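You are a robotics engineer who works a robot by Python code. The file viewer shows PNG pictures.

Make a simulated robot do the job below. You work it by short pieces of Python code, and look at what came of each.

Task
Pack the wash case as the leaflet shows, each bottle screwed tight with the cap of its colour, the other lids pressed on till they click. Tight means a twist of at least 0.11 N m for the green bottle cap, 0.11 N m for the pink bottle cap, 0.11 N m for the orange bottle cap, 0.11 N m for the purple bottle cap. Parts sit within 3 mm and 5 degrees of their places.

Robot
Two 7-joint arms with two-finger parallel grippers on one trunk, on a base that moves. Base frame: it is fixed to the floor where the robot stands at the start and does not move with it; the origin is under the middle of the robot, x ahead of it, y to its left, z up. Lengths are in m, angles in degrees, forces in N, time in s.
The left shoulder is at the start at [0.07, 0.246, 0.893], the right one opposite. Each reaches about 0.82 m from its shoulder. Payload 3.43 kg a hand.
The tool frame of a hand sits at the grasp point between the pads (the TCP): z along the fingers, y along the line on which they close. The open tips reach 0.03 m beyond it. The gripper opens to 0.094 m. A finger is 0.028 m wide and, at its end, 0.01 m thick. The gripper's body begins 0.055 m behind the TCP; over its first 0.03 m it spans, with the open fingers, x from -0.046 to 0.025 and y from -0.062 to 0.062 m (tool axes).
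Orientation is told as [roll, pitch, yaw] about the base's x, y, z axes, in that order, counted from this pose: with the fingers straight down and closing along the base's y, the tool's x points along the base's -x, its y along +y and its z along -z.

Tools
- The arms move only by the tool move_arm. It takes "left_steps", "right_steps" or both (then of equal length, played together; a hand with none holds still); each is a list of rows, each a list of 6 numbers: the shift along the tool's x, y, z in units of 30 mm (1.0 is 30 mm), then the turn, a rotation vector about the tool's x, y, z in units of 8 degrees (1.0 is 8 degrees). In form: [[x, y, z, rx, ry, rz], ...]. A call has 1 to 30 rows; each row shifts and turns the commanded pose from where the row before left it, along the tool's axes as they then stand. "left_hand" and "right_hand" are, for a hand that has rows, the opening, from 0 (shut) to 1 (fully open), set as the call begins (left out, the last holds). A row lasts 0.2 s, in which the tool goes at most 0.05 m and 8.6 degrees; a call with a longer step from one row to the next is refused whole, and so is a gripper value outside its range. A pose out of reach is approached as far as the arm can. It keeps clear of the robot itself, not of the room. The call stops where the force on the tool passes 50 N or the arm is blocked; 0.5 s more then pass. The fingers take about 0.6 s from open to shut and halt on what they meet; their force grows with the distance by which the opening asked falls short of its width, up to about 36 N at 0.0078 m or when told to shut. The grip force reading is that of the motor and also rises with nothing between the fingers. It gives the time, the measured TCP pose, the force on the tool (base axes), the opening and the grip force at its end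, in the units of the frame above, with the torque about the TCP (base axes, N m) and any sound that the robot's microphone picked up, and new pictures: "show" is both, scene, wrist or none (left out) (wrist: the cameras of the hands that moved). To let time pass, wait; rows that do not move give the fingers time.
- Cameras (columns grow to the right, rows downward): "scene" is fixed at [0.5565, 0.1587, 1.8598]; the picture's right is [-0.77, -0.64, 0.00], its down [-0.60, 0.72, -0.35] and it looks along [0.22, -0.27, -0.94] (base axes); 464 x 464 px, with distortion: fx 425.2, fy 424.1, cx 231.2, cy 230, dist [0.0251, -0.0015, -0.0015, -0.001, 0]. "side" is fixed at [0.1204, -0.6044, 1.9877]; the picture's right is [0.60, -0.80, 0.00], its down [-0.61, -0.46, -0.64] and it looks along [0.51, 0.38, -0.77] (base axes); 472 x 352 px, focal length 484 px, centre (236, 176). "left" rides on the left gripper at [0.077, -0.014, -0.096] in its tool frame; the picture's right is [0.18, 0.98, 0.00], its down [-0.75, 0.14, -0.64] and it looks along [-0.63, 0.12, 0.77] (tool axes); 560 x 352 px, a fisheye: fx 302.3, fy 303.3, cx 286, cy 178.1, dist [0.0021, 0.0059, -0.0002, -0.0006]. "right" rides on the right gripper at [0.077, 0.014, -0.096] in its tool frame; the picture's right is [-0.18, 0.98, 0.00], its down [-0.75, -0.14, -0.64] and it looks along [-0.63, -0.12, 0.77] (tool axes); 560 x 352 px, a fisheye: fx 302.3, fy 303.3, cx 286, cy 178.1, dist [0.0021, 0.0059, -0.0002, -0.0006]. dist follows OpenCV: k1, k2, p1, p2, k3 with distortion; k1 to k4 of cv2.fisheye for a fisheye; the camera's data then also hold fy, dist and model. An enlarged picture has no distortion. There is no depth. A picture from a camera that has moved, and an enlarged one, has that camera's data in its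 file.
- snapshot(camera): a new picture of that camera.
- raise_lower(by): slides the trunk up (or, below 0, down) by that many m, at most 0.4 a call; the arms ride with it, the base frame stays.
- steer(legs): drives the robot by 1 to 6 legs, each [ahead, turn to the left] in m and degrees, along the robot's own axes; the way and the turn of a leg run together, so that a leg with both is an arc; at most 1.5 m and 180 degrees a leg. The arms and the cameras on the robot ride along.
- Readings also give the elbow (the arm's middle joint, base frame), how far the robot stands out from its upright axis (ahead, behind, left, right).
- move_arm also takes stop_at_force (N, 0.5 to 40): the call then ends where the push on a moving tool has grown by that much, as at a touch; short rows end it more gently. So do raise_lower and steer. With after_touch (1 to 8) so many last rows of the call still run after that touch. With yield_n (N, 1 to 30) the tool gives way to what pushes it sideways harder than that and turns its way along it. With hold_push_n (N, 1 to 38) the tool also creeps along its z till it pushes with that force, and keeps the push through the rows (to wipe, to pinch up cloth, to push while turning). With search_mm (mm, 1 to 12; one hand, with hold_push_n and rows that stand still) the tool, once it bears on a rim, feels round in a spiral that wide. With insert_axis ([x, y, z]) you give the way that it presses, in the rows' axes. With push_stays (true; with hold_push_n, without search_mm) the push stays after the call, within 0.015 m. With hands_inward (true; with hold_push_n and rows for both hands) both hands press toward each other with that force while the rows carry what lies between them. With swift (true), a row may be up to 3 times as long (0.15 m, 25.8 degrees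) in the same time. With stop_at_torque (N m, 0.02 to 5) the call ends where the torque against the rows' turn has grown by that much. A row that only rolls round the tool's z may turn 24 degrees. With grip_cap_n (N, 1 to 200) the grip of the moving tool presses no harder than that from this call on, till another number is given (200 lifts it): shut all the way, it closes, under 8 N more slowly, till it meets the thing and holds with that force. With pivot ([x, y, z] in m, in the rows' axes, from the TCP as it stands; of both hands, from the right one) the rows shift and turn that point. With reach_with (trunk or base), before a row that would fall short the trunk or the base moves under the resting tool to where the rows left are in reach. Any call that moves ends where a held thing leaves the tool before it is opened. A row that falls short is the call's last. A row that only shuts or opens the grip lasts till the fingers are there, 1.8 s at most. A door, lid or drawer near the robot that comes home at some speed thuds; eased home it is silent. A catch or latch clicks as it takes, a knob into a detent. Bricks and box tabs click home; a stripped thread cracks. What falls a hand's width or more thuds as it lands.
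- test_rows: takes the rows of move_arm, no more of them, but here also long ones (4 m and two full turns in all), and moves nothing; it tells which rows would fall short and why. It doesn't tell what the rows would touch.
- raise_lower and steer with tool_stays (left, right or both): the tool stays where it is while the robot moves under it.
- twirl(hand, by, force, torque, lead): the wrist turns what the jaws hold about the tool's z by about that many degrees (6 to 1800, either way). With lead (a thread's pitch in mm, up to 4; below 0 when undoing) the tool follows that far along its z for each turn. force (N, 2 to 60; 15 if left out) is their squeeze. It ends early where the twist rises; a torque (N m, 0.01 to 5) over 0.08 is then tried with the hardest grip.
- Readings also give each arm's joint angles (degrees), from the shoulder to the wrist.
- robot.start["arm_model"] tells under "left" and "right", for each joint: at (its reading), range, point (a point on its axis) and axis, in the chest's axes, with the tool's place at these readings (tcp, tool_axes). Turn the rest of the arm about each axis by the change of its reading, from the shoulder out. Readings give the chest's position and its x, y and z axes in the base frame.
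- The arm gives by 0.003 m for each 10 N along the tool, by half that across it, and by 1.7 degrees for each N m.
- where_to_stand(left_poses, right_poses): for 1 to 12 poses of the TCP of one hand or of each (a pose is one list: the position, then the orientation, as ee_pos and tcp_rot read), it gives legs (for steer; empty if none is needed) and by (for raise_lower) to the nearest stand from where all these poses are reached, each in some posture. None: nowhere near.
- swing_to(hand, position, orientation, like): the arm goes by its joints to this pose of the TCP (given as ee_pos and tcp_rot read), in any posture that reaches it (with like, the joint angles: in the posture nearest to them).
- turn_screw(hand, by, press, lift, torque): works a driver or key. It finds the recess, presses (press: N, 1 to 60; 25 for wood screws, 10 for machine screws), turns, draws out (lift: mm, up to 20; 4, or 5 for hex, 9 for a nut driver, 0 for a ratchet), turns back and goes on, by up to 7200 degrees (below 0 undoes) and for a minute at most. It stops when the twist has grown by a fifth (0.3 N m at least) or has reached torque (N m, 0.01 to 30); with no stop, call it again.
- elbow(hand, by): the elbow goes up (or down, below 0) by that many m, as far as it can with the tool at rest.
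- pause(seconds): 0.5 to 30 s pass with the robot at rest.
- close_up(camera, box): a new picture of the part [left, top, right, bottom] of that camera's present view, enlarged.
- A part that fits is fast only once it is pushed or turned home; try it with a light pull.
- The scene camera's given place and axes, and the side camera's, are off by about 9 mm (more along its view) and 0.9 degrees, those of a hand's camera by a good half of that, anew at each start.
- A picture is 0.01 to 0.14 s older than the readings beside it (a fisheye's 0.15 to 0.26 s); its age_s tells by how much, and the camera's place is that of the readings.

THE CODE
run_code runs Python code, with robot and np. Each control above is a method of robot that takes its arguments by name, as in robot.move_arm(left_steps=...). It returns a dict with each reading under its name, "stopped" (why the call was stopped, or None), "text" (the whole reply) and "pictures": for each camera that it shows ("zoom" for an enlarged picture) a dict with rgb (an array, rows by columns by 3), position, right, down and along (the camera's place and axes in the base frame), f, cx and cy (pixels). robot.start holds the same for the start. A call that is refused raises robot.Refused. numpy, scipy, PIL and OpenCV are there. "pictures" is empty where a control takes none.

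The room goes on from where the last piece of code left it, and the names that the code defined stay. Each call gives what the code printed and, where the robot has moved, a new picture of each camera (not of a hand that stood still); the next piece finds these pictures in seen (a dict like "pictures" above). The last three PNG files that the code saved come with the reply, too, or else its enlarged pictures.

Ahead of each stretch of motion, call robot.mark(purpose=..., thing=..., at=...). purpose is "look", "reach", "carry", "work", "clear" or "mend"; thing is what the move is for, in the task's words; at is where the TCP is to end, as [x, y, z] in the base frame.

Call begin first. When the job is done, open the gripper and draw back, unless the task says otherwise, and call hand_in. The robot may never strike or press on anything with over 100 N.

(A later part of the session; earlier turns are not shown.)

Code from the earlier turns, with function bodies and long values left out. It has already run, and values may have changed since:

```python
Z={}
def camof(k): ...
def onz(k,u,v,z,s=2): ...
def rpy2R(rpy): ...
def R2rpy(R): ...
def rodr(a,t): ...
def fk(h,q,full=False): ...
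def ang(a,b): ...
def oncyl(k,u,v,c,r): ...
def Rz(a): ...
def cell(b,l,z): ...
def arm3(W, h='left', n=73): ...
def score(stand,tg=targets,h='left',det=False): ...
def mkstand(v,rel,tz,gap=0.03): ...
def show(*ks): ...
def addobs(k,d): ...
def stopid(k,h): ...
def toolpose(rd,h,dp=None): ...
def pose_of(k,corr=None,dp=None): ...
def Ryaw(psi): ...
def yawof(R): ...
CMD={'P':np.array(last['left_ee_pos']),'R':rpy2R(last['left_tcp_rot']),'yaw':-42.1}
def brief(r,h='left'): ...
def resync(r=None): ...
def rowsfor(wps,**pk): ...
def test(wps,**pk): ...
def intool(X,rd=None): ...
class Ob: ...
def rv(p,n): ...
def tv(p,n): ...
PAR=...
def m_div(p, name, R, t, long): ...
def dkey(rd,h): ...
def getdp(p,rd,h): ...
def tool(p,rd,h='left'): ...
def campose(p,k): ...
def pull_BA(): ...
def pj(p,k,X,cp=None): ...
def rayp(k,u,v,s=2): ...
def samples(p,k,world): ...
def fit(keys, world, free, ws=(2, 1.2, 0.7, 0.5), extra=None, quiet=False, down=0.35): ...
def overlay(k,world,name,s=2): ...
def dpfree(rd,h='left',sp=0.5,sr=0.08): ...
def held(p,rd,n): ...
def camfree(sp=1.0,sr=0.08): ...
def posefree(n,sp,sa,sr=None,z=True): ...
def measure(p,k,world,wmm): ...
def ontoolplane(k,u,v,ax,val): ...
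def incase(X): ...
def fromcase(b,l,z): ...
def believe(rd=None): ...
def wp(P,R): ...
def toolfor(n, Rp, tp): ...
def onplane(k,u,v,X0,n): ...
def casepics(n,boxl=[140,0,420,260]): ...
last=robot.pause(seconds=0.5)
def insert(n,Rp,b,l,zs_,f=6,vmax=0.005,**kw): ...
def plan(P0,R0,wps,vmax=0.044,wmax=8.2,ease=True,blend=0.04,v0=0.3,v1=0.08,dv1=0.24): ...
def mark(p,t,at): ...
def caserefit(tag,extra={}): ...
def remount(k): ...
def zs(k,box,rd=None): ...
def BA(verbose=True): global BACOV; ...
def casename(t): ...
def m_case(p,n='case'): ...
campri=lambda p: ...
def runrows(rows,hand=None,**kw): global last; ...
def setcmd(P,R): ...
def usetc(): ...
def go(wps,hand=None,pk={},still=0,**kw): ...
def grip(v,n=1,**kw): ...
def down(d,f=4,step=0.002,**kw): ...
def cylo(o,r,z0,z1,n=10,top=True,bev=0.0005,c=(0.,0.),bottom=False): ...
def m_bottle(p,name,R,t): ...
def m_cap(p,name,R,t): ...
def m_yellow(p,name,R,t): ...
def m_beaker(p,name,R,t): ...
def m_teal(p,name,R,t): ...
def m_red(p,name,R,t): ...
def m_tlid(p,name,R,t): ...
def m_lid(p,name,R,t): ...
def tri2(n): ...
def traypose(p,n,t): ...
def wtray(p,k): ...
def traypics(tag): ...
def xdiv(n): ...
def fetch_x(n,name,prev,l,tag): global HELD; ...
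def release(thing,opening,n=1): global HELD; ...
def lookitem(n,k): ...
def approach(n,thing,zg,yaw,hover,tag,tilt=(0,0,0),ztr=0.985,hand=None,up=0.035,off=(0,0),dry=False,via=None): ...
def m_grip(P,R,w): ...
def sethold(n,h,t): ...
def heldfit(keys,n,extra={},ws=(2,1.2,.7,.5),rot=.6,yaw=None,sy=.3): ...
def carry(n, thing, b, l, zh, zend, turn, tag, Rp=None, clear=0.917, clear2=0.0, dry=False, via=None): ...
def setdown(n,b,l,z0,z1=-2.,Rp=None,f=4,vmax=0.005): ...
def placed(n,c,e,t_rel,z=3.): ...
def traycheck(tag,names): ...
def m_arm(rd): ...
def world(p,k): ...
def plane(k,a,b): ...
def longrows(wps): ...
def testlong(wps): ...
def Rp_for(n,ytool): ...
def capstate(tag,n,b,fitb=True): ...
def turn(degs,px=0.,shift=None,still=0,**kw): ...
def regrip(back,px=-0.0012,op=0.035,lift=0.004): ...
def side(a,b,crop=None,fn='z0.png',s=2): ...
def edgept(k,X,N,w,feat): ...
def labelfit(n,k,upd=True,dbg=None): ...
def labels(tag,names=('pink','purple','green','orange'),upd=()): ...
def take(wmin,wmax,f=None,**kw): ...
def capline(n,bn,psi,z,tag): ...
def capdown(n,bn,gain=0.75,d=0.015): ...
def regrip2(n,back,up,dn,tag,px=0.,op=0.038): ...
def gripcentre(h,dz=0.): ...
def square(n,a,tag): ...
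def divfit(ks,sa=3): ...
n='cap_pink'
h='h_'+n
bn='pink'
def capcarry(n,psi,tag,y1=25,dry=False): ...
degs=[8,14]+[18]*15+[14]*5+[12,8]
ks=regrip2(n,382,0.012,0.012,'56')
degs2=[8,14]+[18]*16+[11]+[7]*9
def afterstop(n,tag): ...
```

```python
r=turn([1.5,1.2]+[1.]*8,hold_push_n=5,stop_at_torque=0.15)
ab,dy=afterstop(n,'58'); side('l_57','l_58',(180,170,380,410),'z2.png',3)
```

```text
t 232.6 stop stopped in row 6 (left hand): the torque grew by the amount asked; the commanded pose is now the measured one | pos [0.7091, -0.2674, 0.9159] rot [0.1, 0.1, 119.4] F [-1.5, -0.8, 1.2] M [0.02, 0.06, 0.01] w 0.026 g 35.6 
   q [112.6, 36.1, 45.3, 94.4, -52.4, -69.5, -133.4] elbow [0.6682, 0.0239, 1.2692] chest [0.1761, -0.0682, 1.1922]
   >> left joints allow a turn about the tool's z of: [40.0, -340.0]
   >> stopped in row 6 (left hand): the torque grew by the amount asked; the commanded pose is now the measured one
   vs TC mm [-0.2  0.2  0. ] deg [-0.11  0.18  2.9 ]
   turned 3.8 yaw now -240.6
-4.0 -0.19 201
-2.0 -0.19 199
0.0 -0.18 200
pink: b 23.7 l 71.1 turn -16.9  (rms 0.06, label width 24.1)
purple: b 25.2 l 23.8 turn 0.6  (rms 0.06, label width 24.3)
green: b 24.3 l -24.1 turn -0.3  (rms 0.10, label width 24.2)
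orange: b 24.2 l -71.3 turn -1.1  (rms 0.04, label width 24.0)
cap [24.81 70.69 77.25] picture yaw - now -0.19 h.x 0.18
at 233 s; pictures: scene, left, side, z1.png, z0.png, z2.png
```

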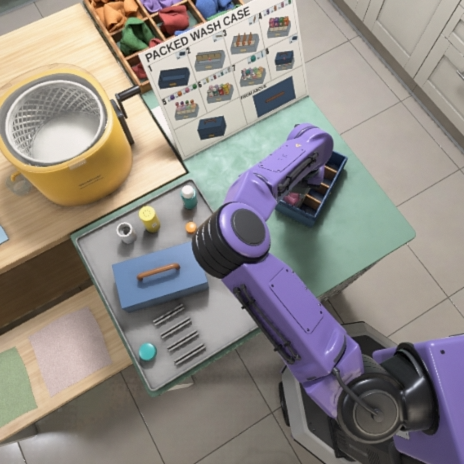

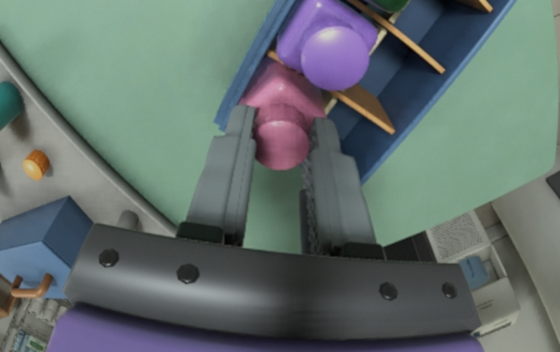

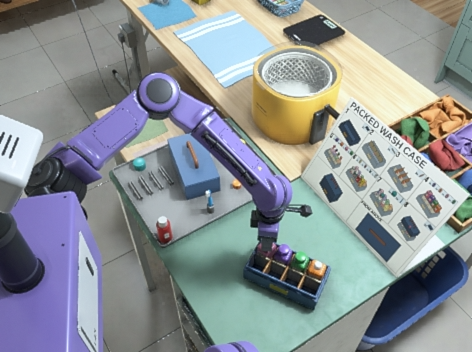

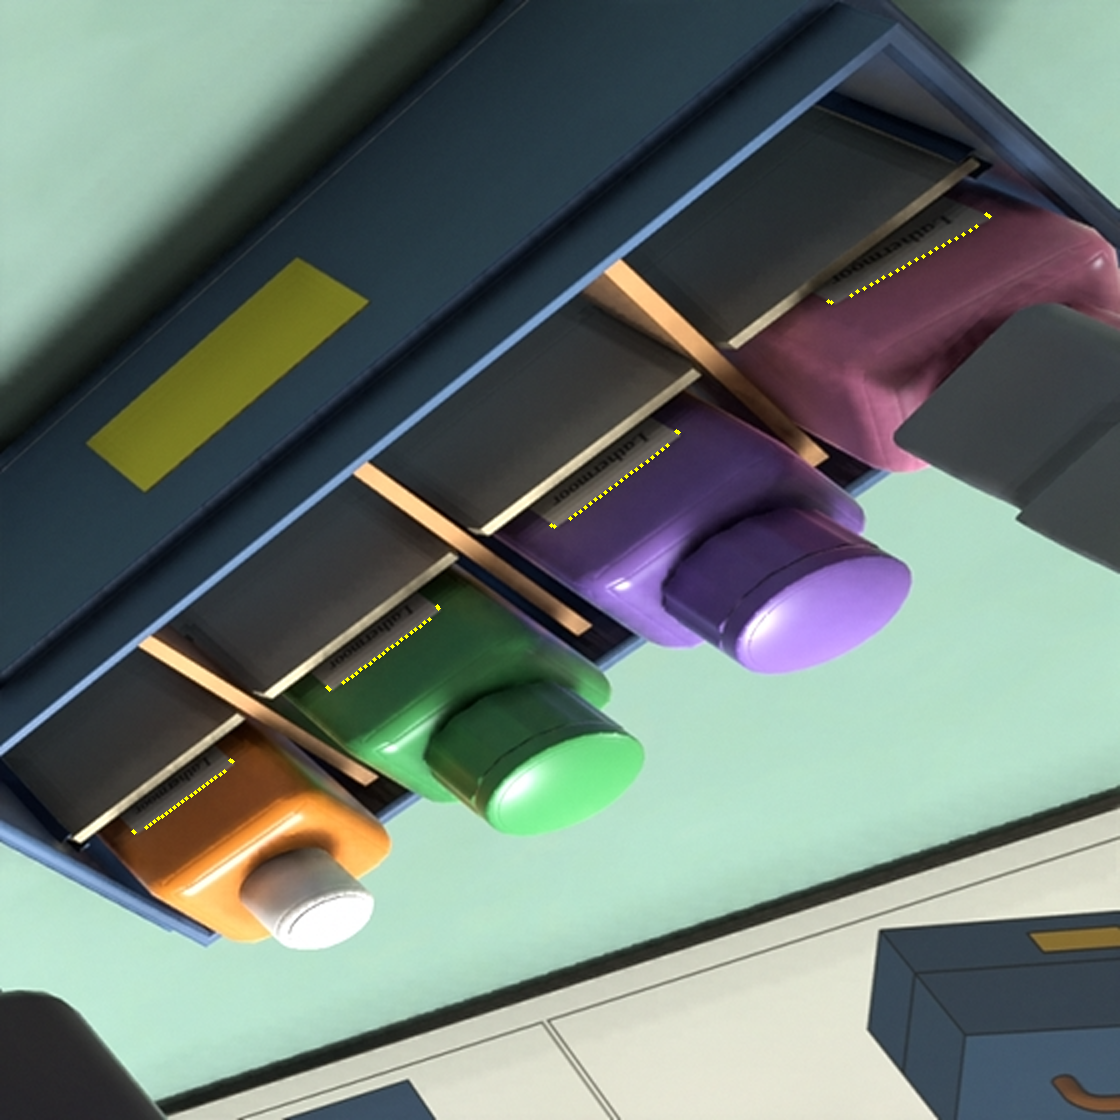

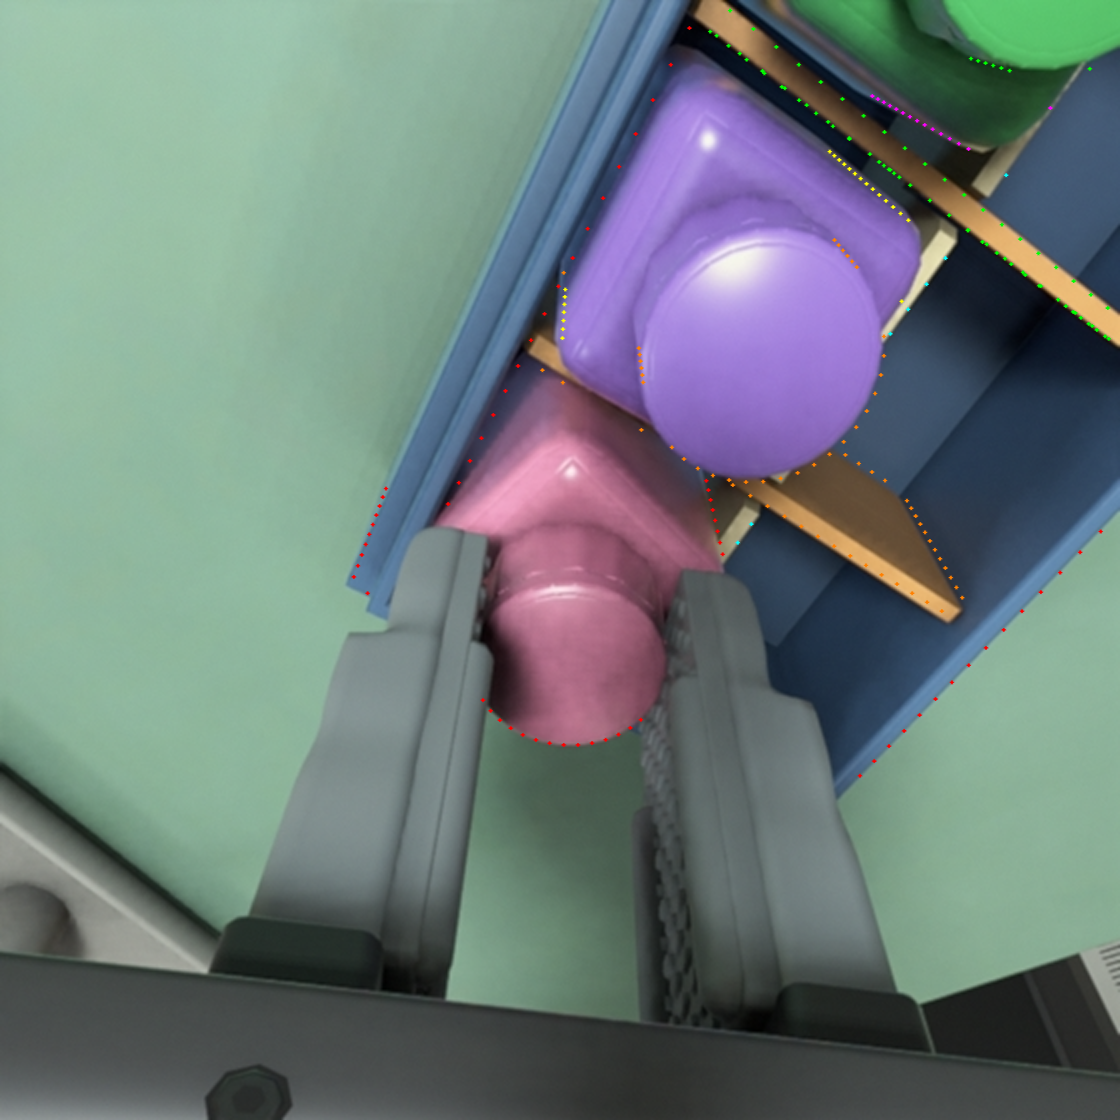

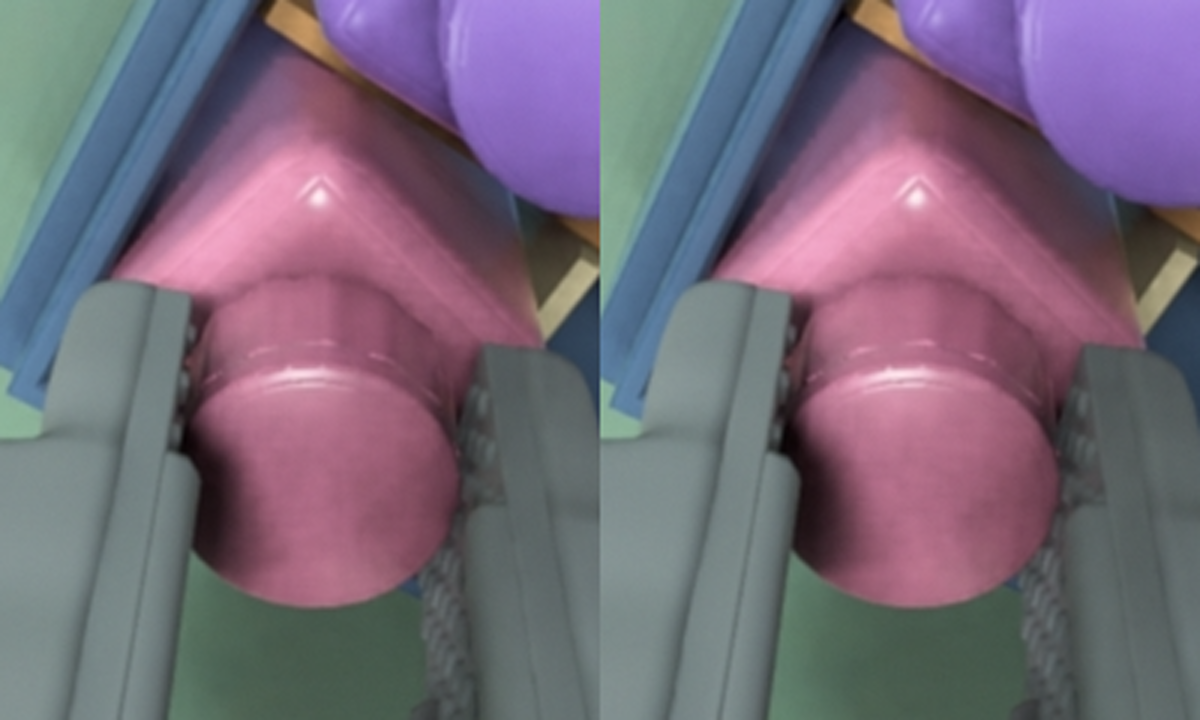

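```python
o=square(n,16.6,'59'); PAR['p3.a']=-2.2; divfit(['l_59','si_59','r_59','sc_59']); traycheck('59',[])
```

```text
t 233.9 stop None | pos [0.7081, -0.2653, 0.9152] rot [0.0, 0.1, 136.1] F [-1.0, 0.1, 0.0] M [0.01, 0.01, 0.02] w 0.026 g 35.4 
   q [115.0, 34.4, 41.7, 94.7, -50.5, -66.8, -118.5] elbow [0.6667, 0.019, 1.2795] chest [0.176, -0.0679, 1.1923]
   >> left joints allow a turn about the tool's z of: [60.0, -320.0]
   vs TC mm [-1.   1.2 -0.7] deg [ 0.07 -0.11  0.1 ]
pink: b 24.8 l 72.7 turn -0.6  (rms 0.03, label width 24.1)
purple: b 25.2 l 23.7 turn 0.4  (rms 0.04, label width 24.3)
green: b 24.3 l -24.1 turn -0.3  (rms 0.07, label width 24.1)
orange: b 24.2 l -71.5 turn -1.5  (rms 0.05, label width 24.0)
n {'l_59': 191, 'si_59': 474, 'r_59': 415, 'sc_59': 189} med|r| 0.85
p1.y=-47.91(0.15)  p1.a=-0.33(0.32)  p2.y=0.27(0.09)  p2.a=-0.83(0.16)  p3.y=48.28(0.09)  p3.a=-2.90(0.18)
   dp_left_233.90 [-0.01  0.28 -0.3   0.06 -0.04 -0.16] [0.21 0.14 0.29 0.13 0.14 0.13]
   dp_right_233.90 [-0.06  0.32 -0.02  0.04  0.01  0.05] [0.35 0.38 0.39 0.05 0.05 0.04]
at 234 s; pictures: scene, left, side, z1.png, z2.png
```

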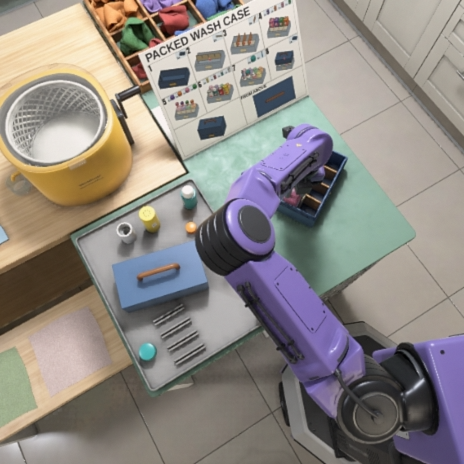

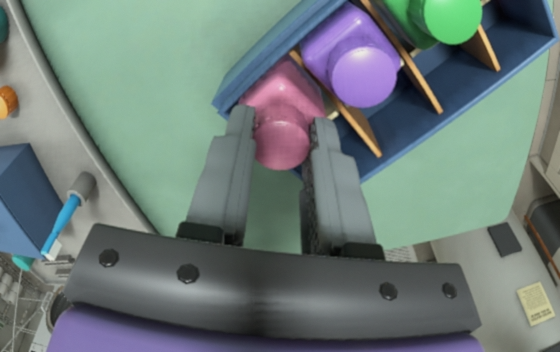

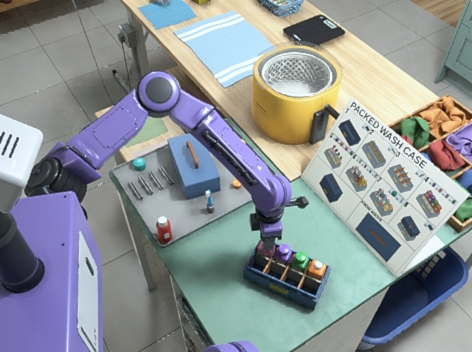

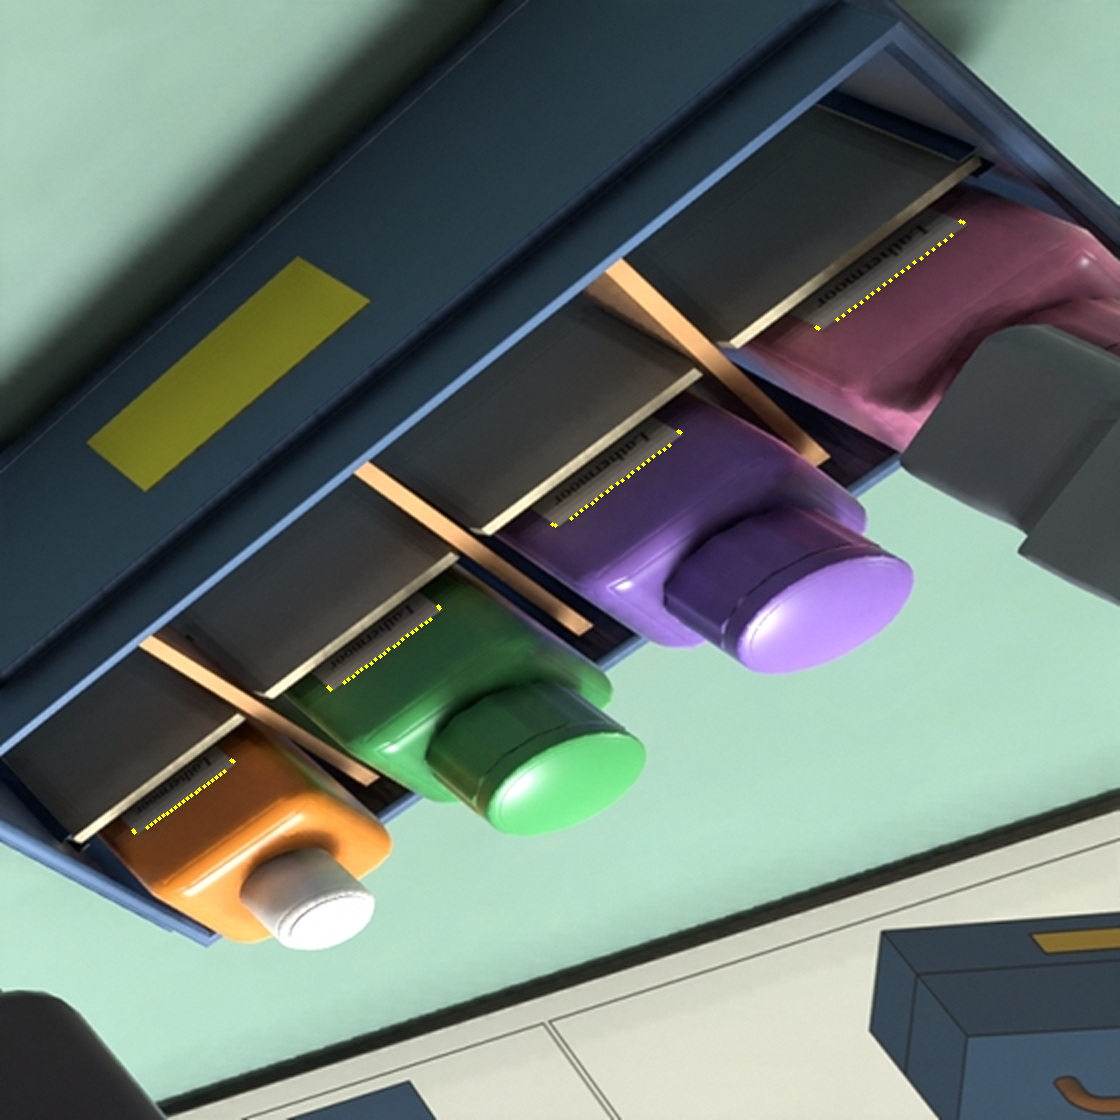

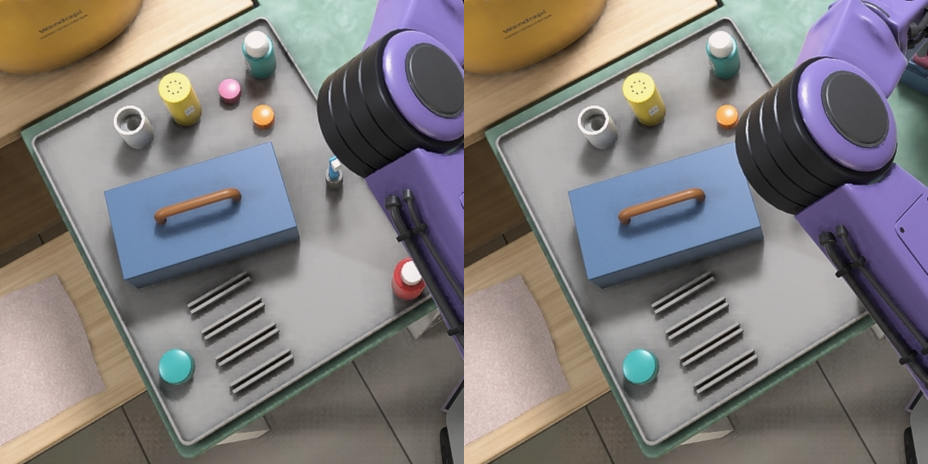

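```python
t_rel=release('pink bottle cap',0.040)
placed('cap_pink',[PAR['c_pink.x'],PAR['c_pink.y']],[0],t_rel,z=76.)
approach('cap_orange','orange bottle cap',0.005,-80,0.026,'60',ztr=0.97,dry=True)
approach('cap_orange','orange bottle cap',0.005,-80,0.026,'60',ztr=0.97)
caserefit('60a'); o=labels('60',upd=('pink','purple','green','orange'))
```

```text
t 234.5 stop None | pos [0.7083, -0.2657, 0.915] rot [0.0, 0.1, 136.2] F [0.5, -0.2, -0.3] M [-0.05, 0.0, 0.0] w 0.0401 g 0.0 
   q [114.9, 34.4, 41.7, 94.6, -50.4, -66.8, -118.4] elbow [0.6655, 0.0194, 1.2795] chest [0.1761, -0.0681, 1.1923]
   >> left joints allow a turn about the tool's z of: [60.0, -320.0]
   vs TC mm [ 0.2 -0.4 -0.2] deg [ 0.06 -0.09  0.19]
24 rows: every row is in reach
t 239.9 stop None | pos [0.8666, -0.0483, 0.8666] rot [0.0, 0.1, -80.2] F [0.4, -0.2, 0.1] M [0.03, -0.02, 0.0] w 0.0401 g 0.1 
   q [125.0, 45.1, 5.0, 83.4, -30.9, -50.3, -26.5] elbow [0.6672, 0.0949, 1.2886] chest [0.176, -0.0679, 1.192]
   >> left joints allow a turn about the tool's z of: [160.0, -250.0]
   vs TC mm [0.7 0.4 0.3] deg [ 0.1   0.02 -0.2 ]
   vs aim mm [0.7 0.4 0.3]
n {'l_60': 29} med|r| 0.25
t_cap_orange.x=867.72(0.18)  t_cap_orange.y=-49.65(0.35)
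   dp_left_239.90 [-0.   -0.    0.06 -0.    0.    0.  ] [0.01 0.01 0.48 0.01 0.01 0.01]
   moved by [0.1598 0.1723]
n {'sc_60a': 615, 'si_60a': 502, 'r_60a': 442} med|r| 0.81
case.x=696.97(0.04)  case.y=-341.13(0.05)  case.a=10.01(0.04)
   dp_right_239.90 [ 0.11  0.38 -0.06  0.03 -0.01  0.05] [0.34 0.38 0.39 0.05 0.05 0.04]
pink: b 24.4 l 72.8 turn 1.0  (rms 0.04, label width 24.0)
purple: b 25.0 l 23.8 turn 0.6  (rms 0.05, label width 24.3)
green: b 24.2 l -24.0 turn -0.2  (rms 0.06, label width 24.3)
orange: b 24.2 l -71.4 turn -1.3  (rms 0.04, label width 24.2)
at 240 s; pictures: scene, left, side, z0.png, z1.png
```

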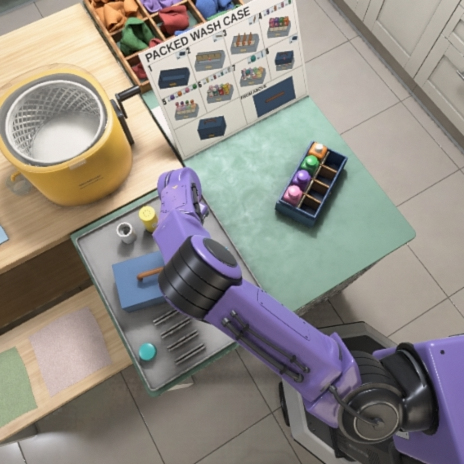

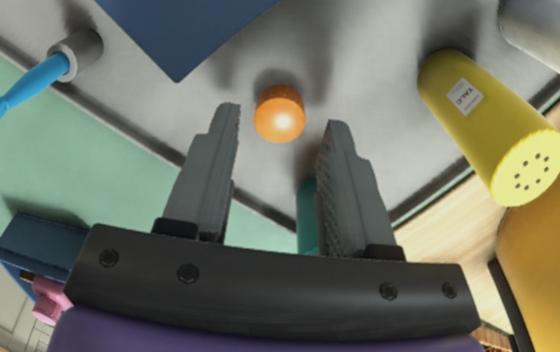

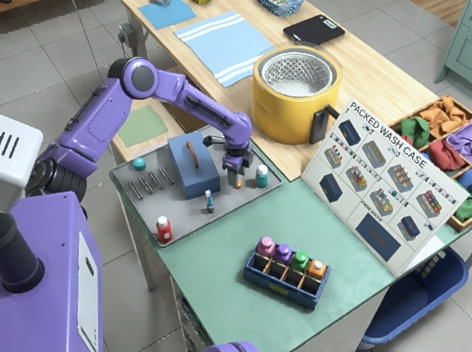

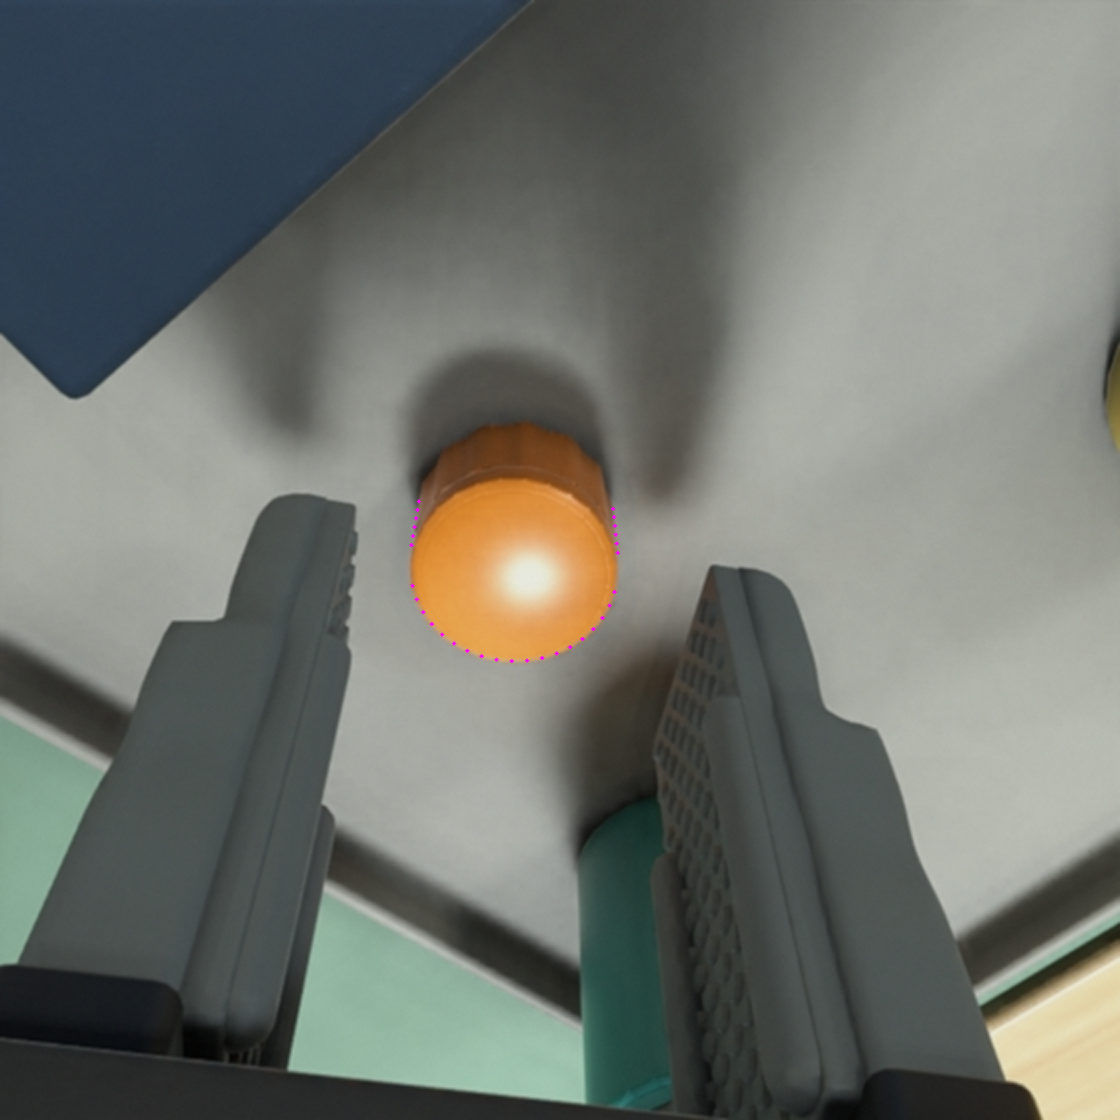

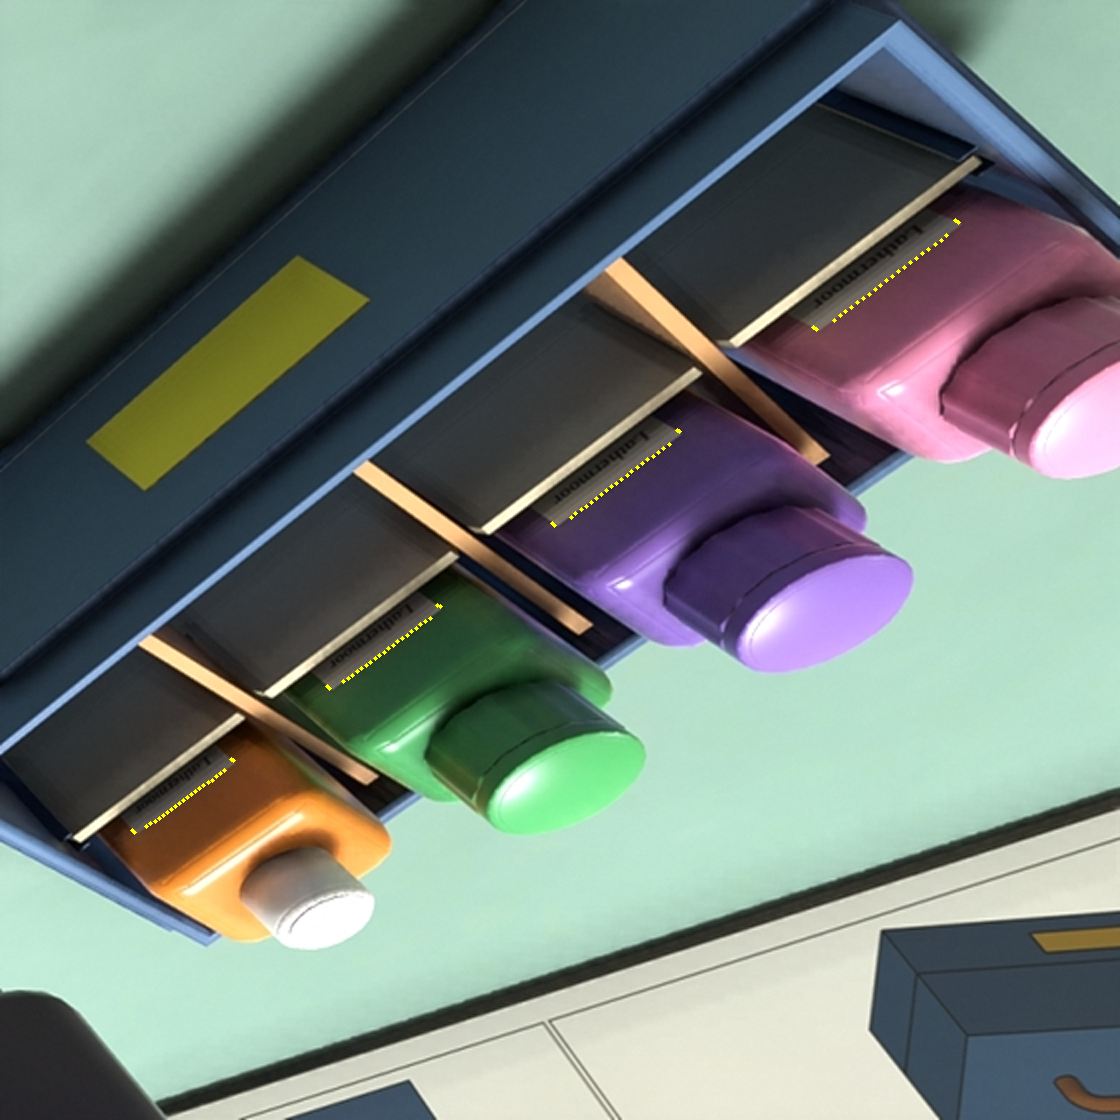

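```python
zs('l_60y',[410,35,560,215]); zs('l_60t',[0,10,130,140])
take(0.022,0.030)
zs('l_60t2',[0,20,130,150])
n='cap_orange'; h='h_'+n; bn='orange'
capcarry(n,95,'61',dry=True); show('l_60y','l_60t')
```

```text
t 241.4 stop None | pos [0.8656, -0.05, 0.8403] rot [0.0, 0.1, -79.7] F [0.0, 0.2, -0.3] M [-0.02, -0.01, -0.02] w 0.0401 g 0.1 
   q [118.8, 45.5, 8.5, 80.7, -32.7, -48.1, -26.1] elbow [0.6701, 0.0919, 1.2675] chest [0.1765, -0.0671, 1.1942]
   >> left joints allow a turn about the tool's z of: [160.0, -250.0]
   vs TC mm [-0.  -1.2  0.2] deg [0.18 0.03 0.13]
   vs aim mm [-0.5 -1.5 -0. ]
t 241.9 stop None | pos [0.8657, -0.0502, 0.8401] rot [0.0, 0.0, -79.7] F [-0.8, 0.2, 0.0] M [-0.01, 0.0, 0.0] w 0.0265 g 35.5 
   q [118.7, 45.5, 8.5, 80.6, -32.7, -48.1, -26.1] elbow [0.6701, 0.0919, 1.2675] chest [0.1765, -0.067, 1.1942]
   >> left joints allow a turn about the tool's z of: [160.0, -250.0]
   vs TC mm [ 0.1 -1.  -0.1] deg [0.06 0.01 0.11]
in hand [  1.6  -0.7 -34.8] [   0.     0.  -100.2]
25 rows: every row is in reach
at 242 s; pictures: scene, left, side, z0.png, z1.png
```

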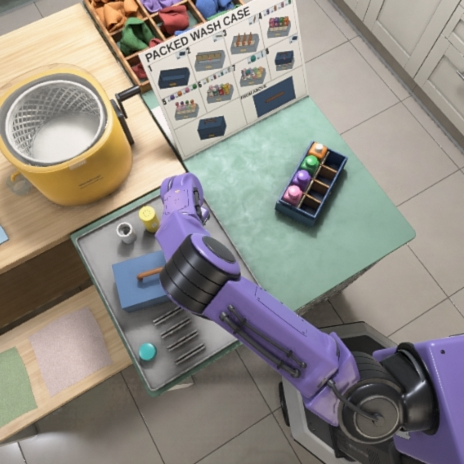

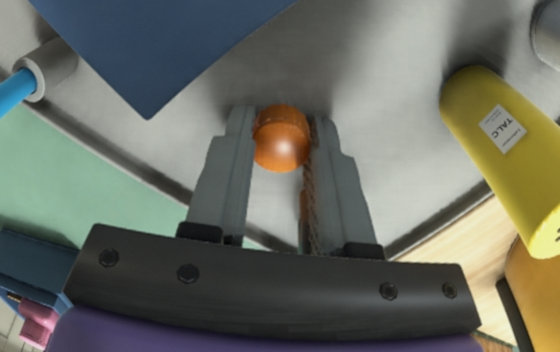

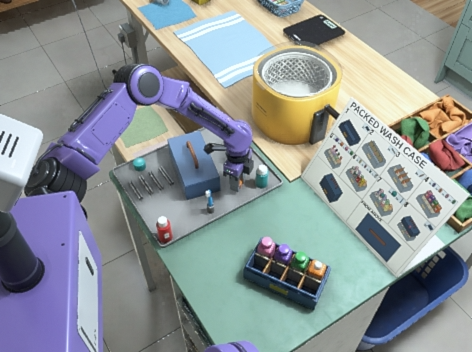

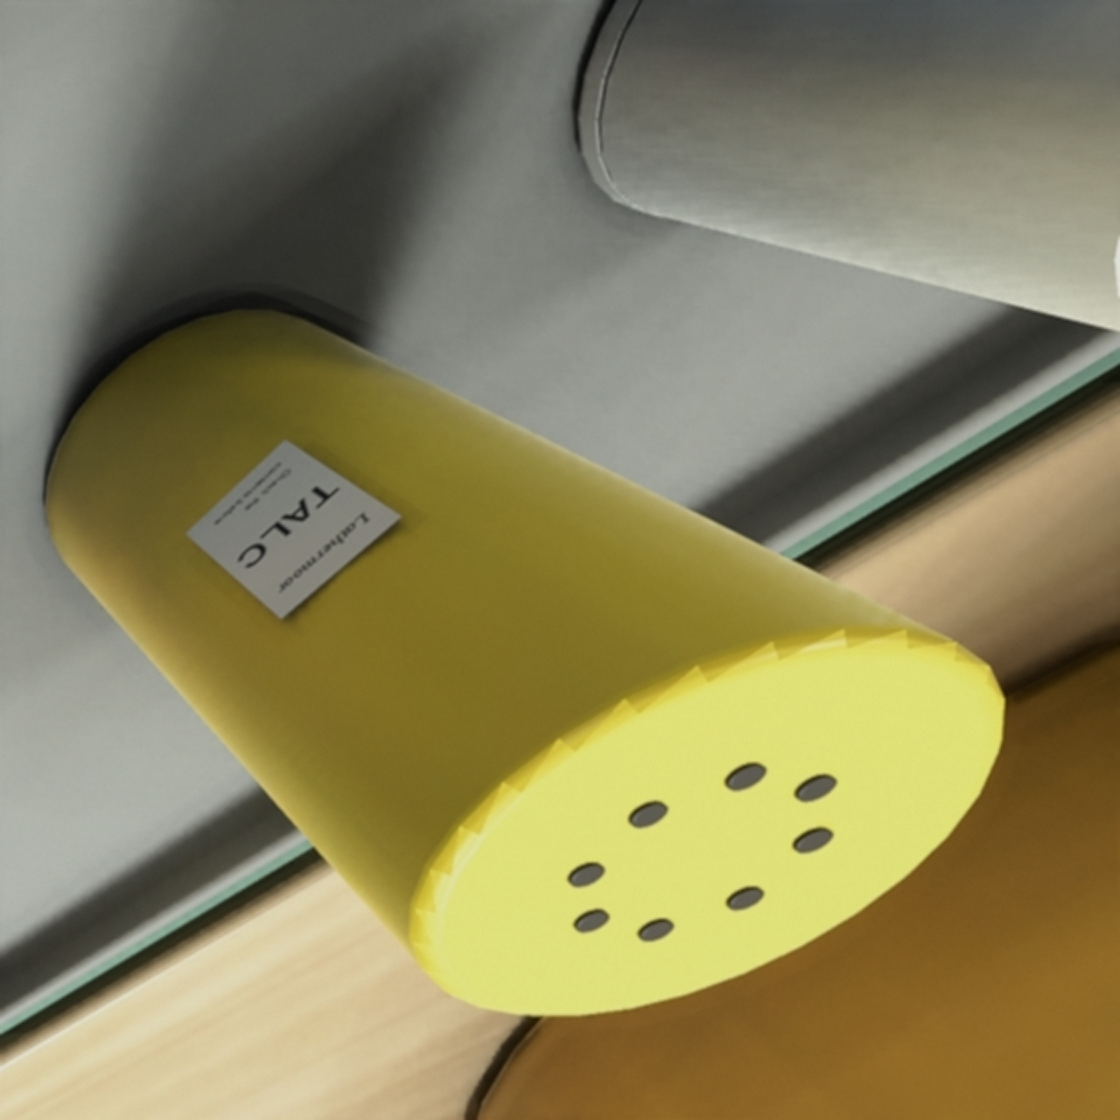

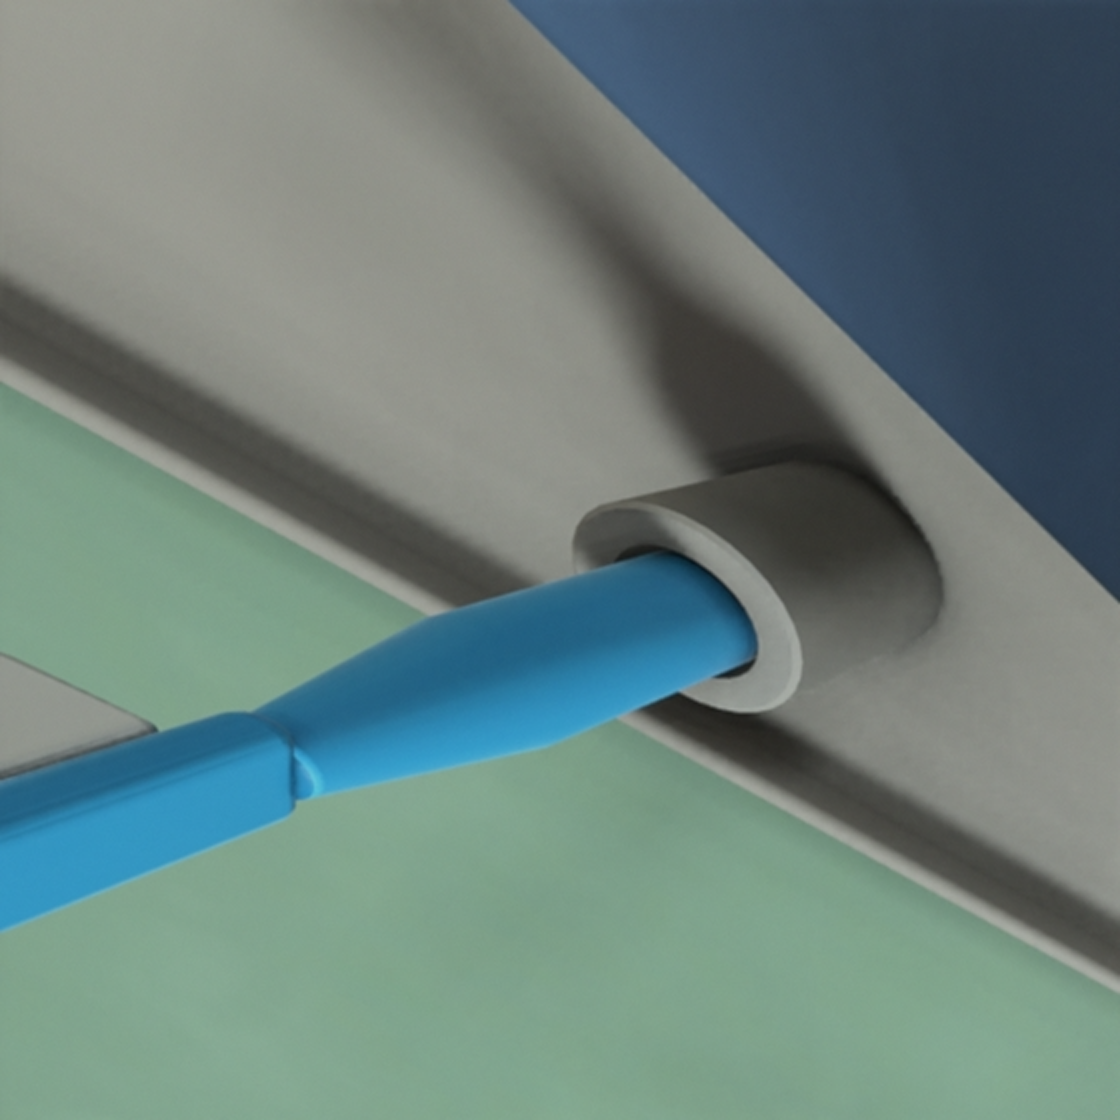

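```python
ks=capcarry(n,95,'61'); overlay(ks[0],world,'z0.png')
```

```text
t 247.3 stop None | pos [0.7309, -0.4054, 0.9309] rot [0.1, 0.1, 94.8] F [0.0, 0.9, -0.1] M [-0.01, 0.0, -0.01] w 0.0265 g 36.1 
   q [111.4, -16.9, -5.8, 52.1, 32.8, -69.8, 162.9] elbow [0.54, -0.1727, 1.2687] chest [0.1765, -0.0673, 1.194]
   >> left joints allow a turn about the tool's z of: [360.0, -10.0]
   vs TC mm [-2.2  0.2 -0.9] deg [-0.11  0.09 -0.2 ]
   vs aim mm [-2.2  0.2 -0.9]
n {'l_61': 191, 'si_61': 454, 'r_61': 417, 'sc_61': 484} med|r| 0.87
h_cap_orange.x=0.56(0.53)  h_cap_orange.z=-34.35(0.60)  h_cap_orange.y=-0.04(0.24)  h_cap_orange.a=-100.15(0.01)  h_cap_orange.rx=0.01(0.30)  h_cap_orange.ry=-0.01(0.30)
   dp_left_247.30 [ 0.56  0.32  0.89  0.01 -0.01 -0.  ] [0.18 0.23 0.37 0.11 0.11 0.08]
   dp_right_247.30 [ 0.01  0.49  0.03  0.06 -0.01  0.07] [0.34 0.38 0.39 0.05 0.05 0.04]
held in case [ 22.71 -69.58  95.37] rot [164.64   0.09  -0.1 ]
at 247 s; pictures: scene, left, side, z0.png
```

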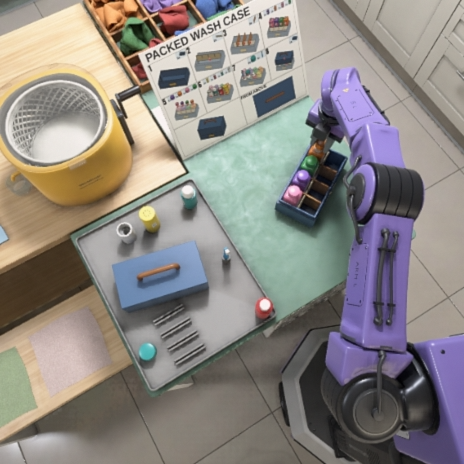

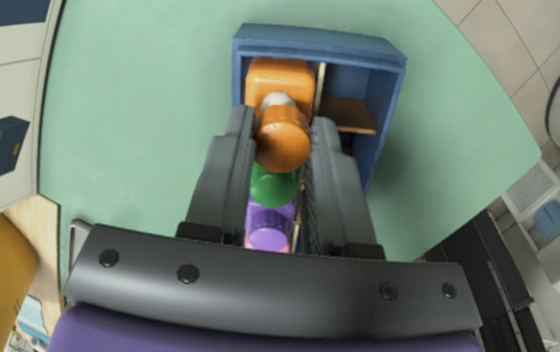

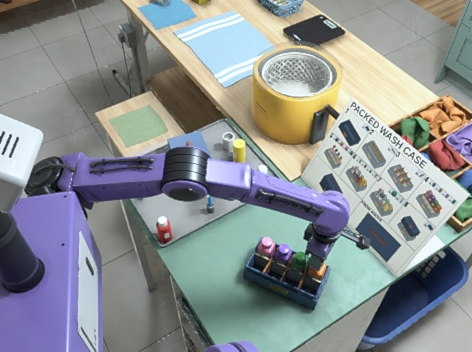

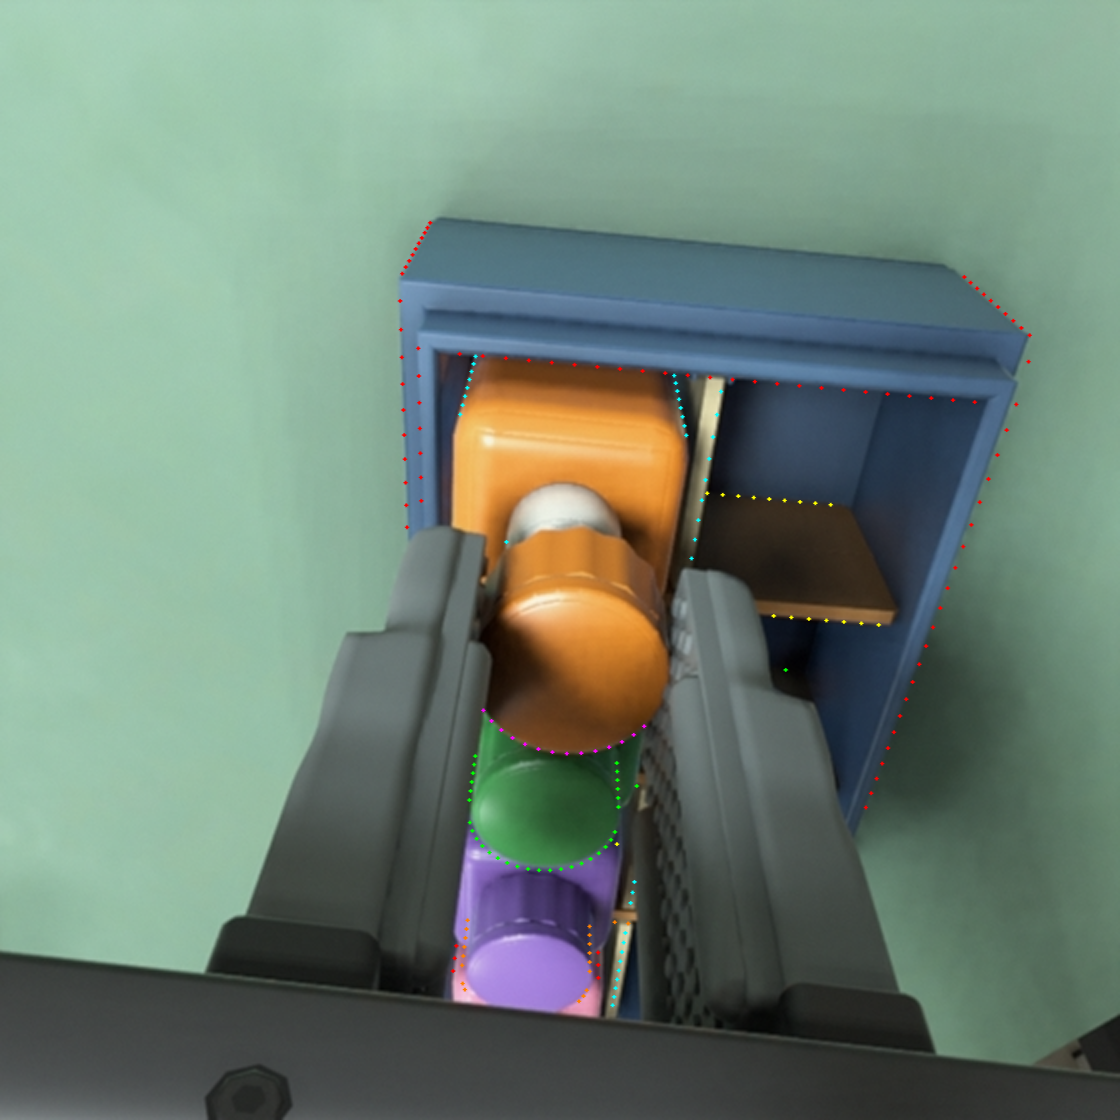

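```python
zs('sc_61f',[130,0,330,200]); zs('si_61f',[280,90,472,290]); show('sc_61f','si_61f')
print(Z['sc_61f']['rgb'].shape,Z['si_61f']['rgb'].shape)
for tot in(365,372,378):
    print(tot,robot.test_rows(left_steps=[[0,0,0,0,0,tot/20/8]]*20)['text'])
print(robot.test_rows(left_steps=[[0,0,0,0,0,-0.5]]*5)['text'])
```

```text
(464, 464, 3) (352, 472, 3)
365 every row is in reach
372 every row is in reach
378 every row is in reach
left hand would fall short: row 5 (row 5: joint 2, 7 at its end (1 is at the shoulder); short by 0.001 m and 4.0 degrees; another posture of the arm reaches the last pose; with reach_with the robot looks for a place from which the rows are in reach)
at 247 s; pictures: scene, side, z0.png, z1.png
```

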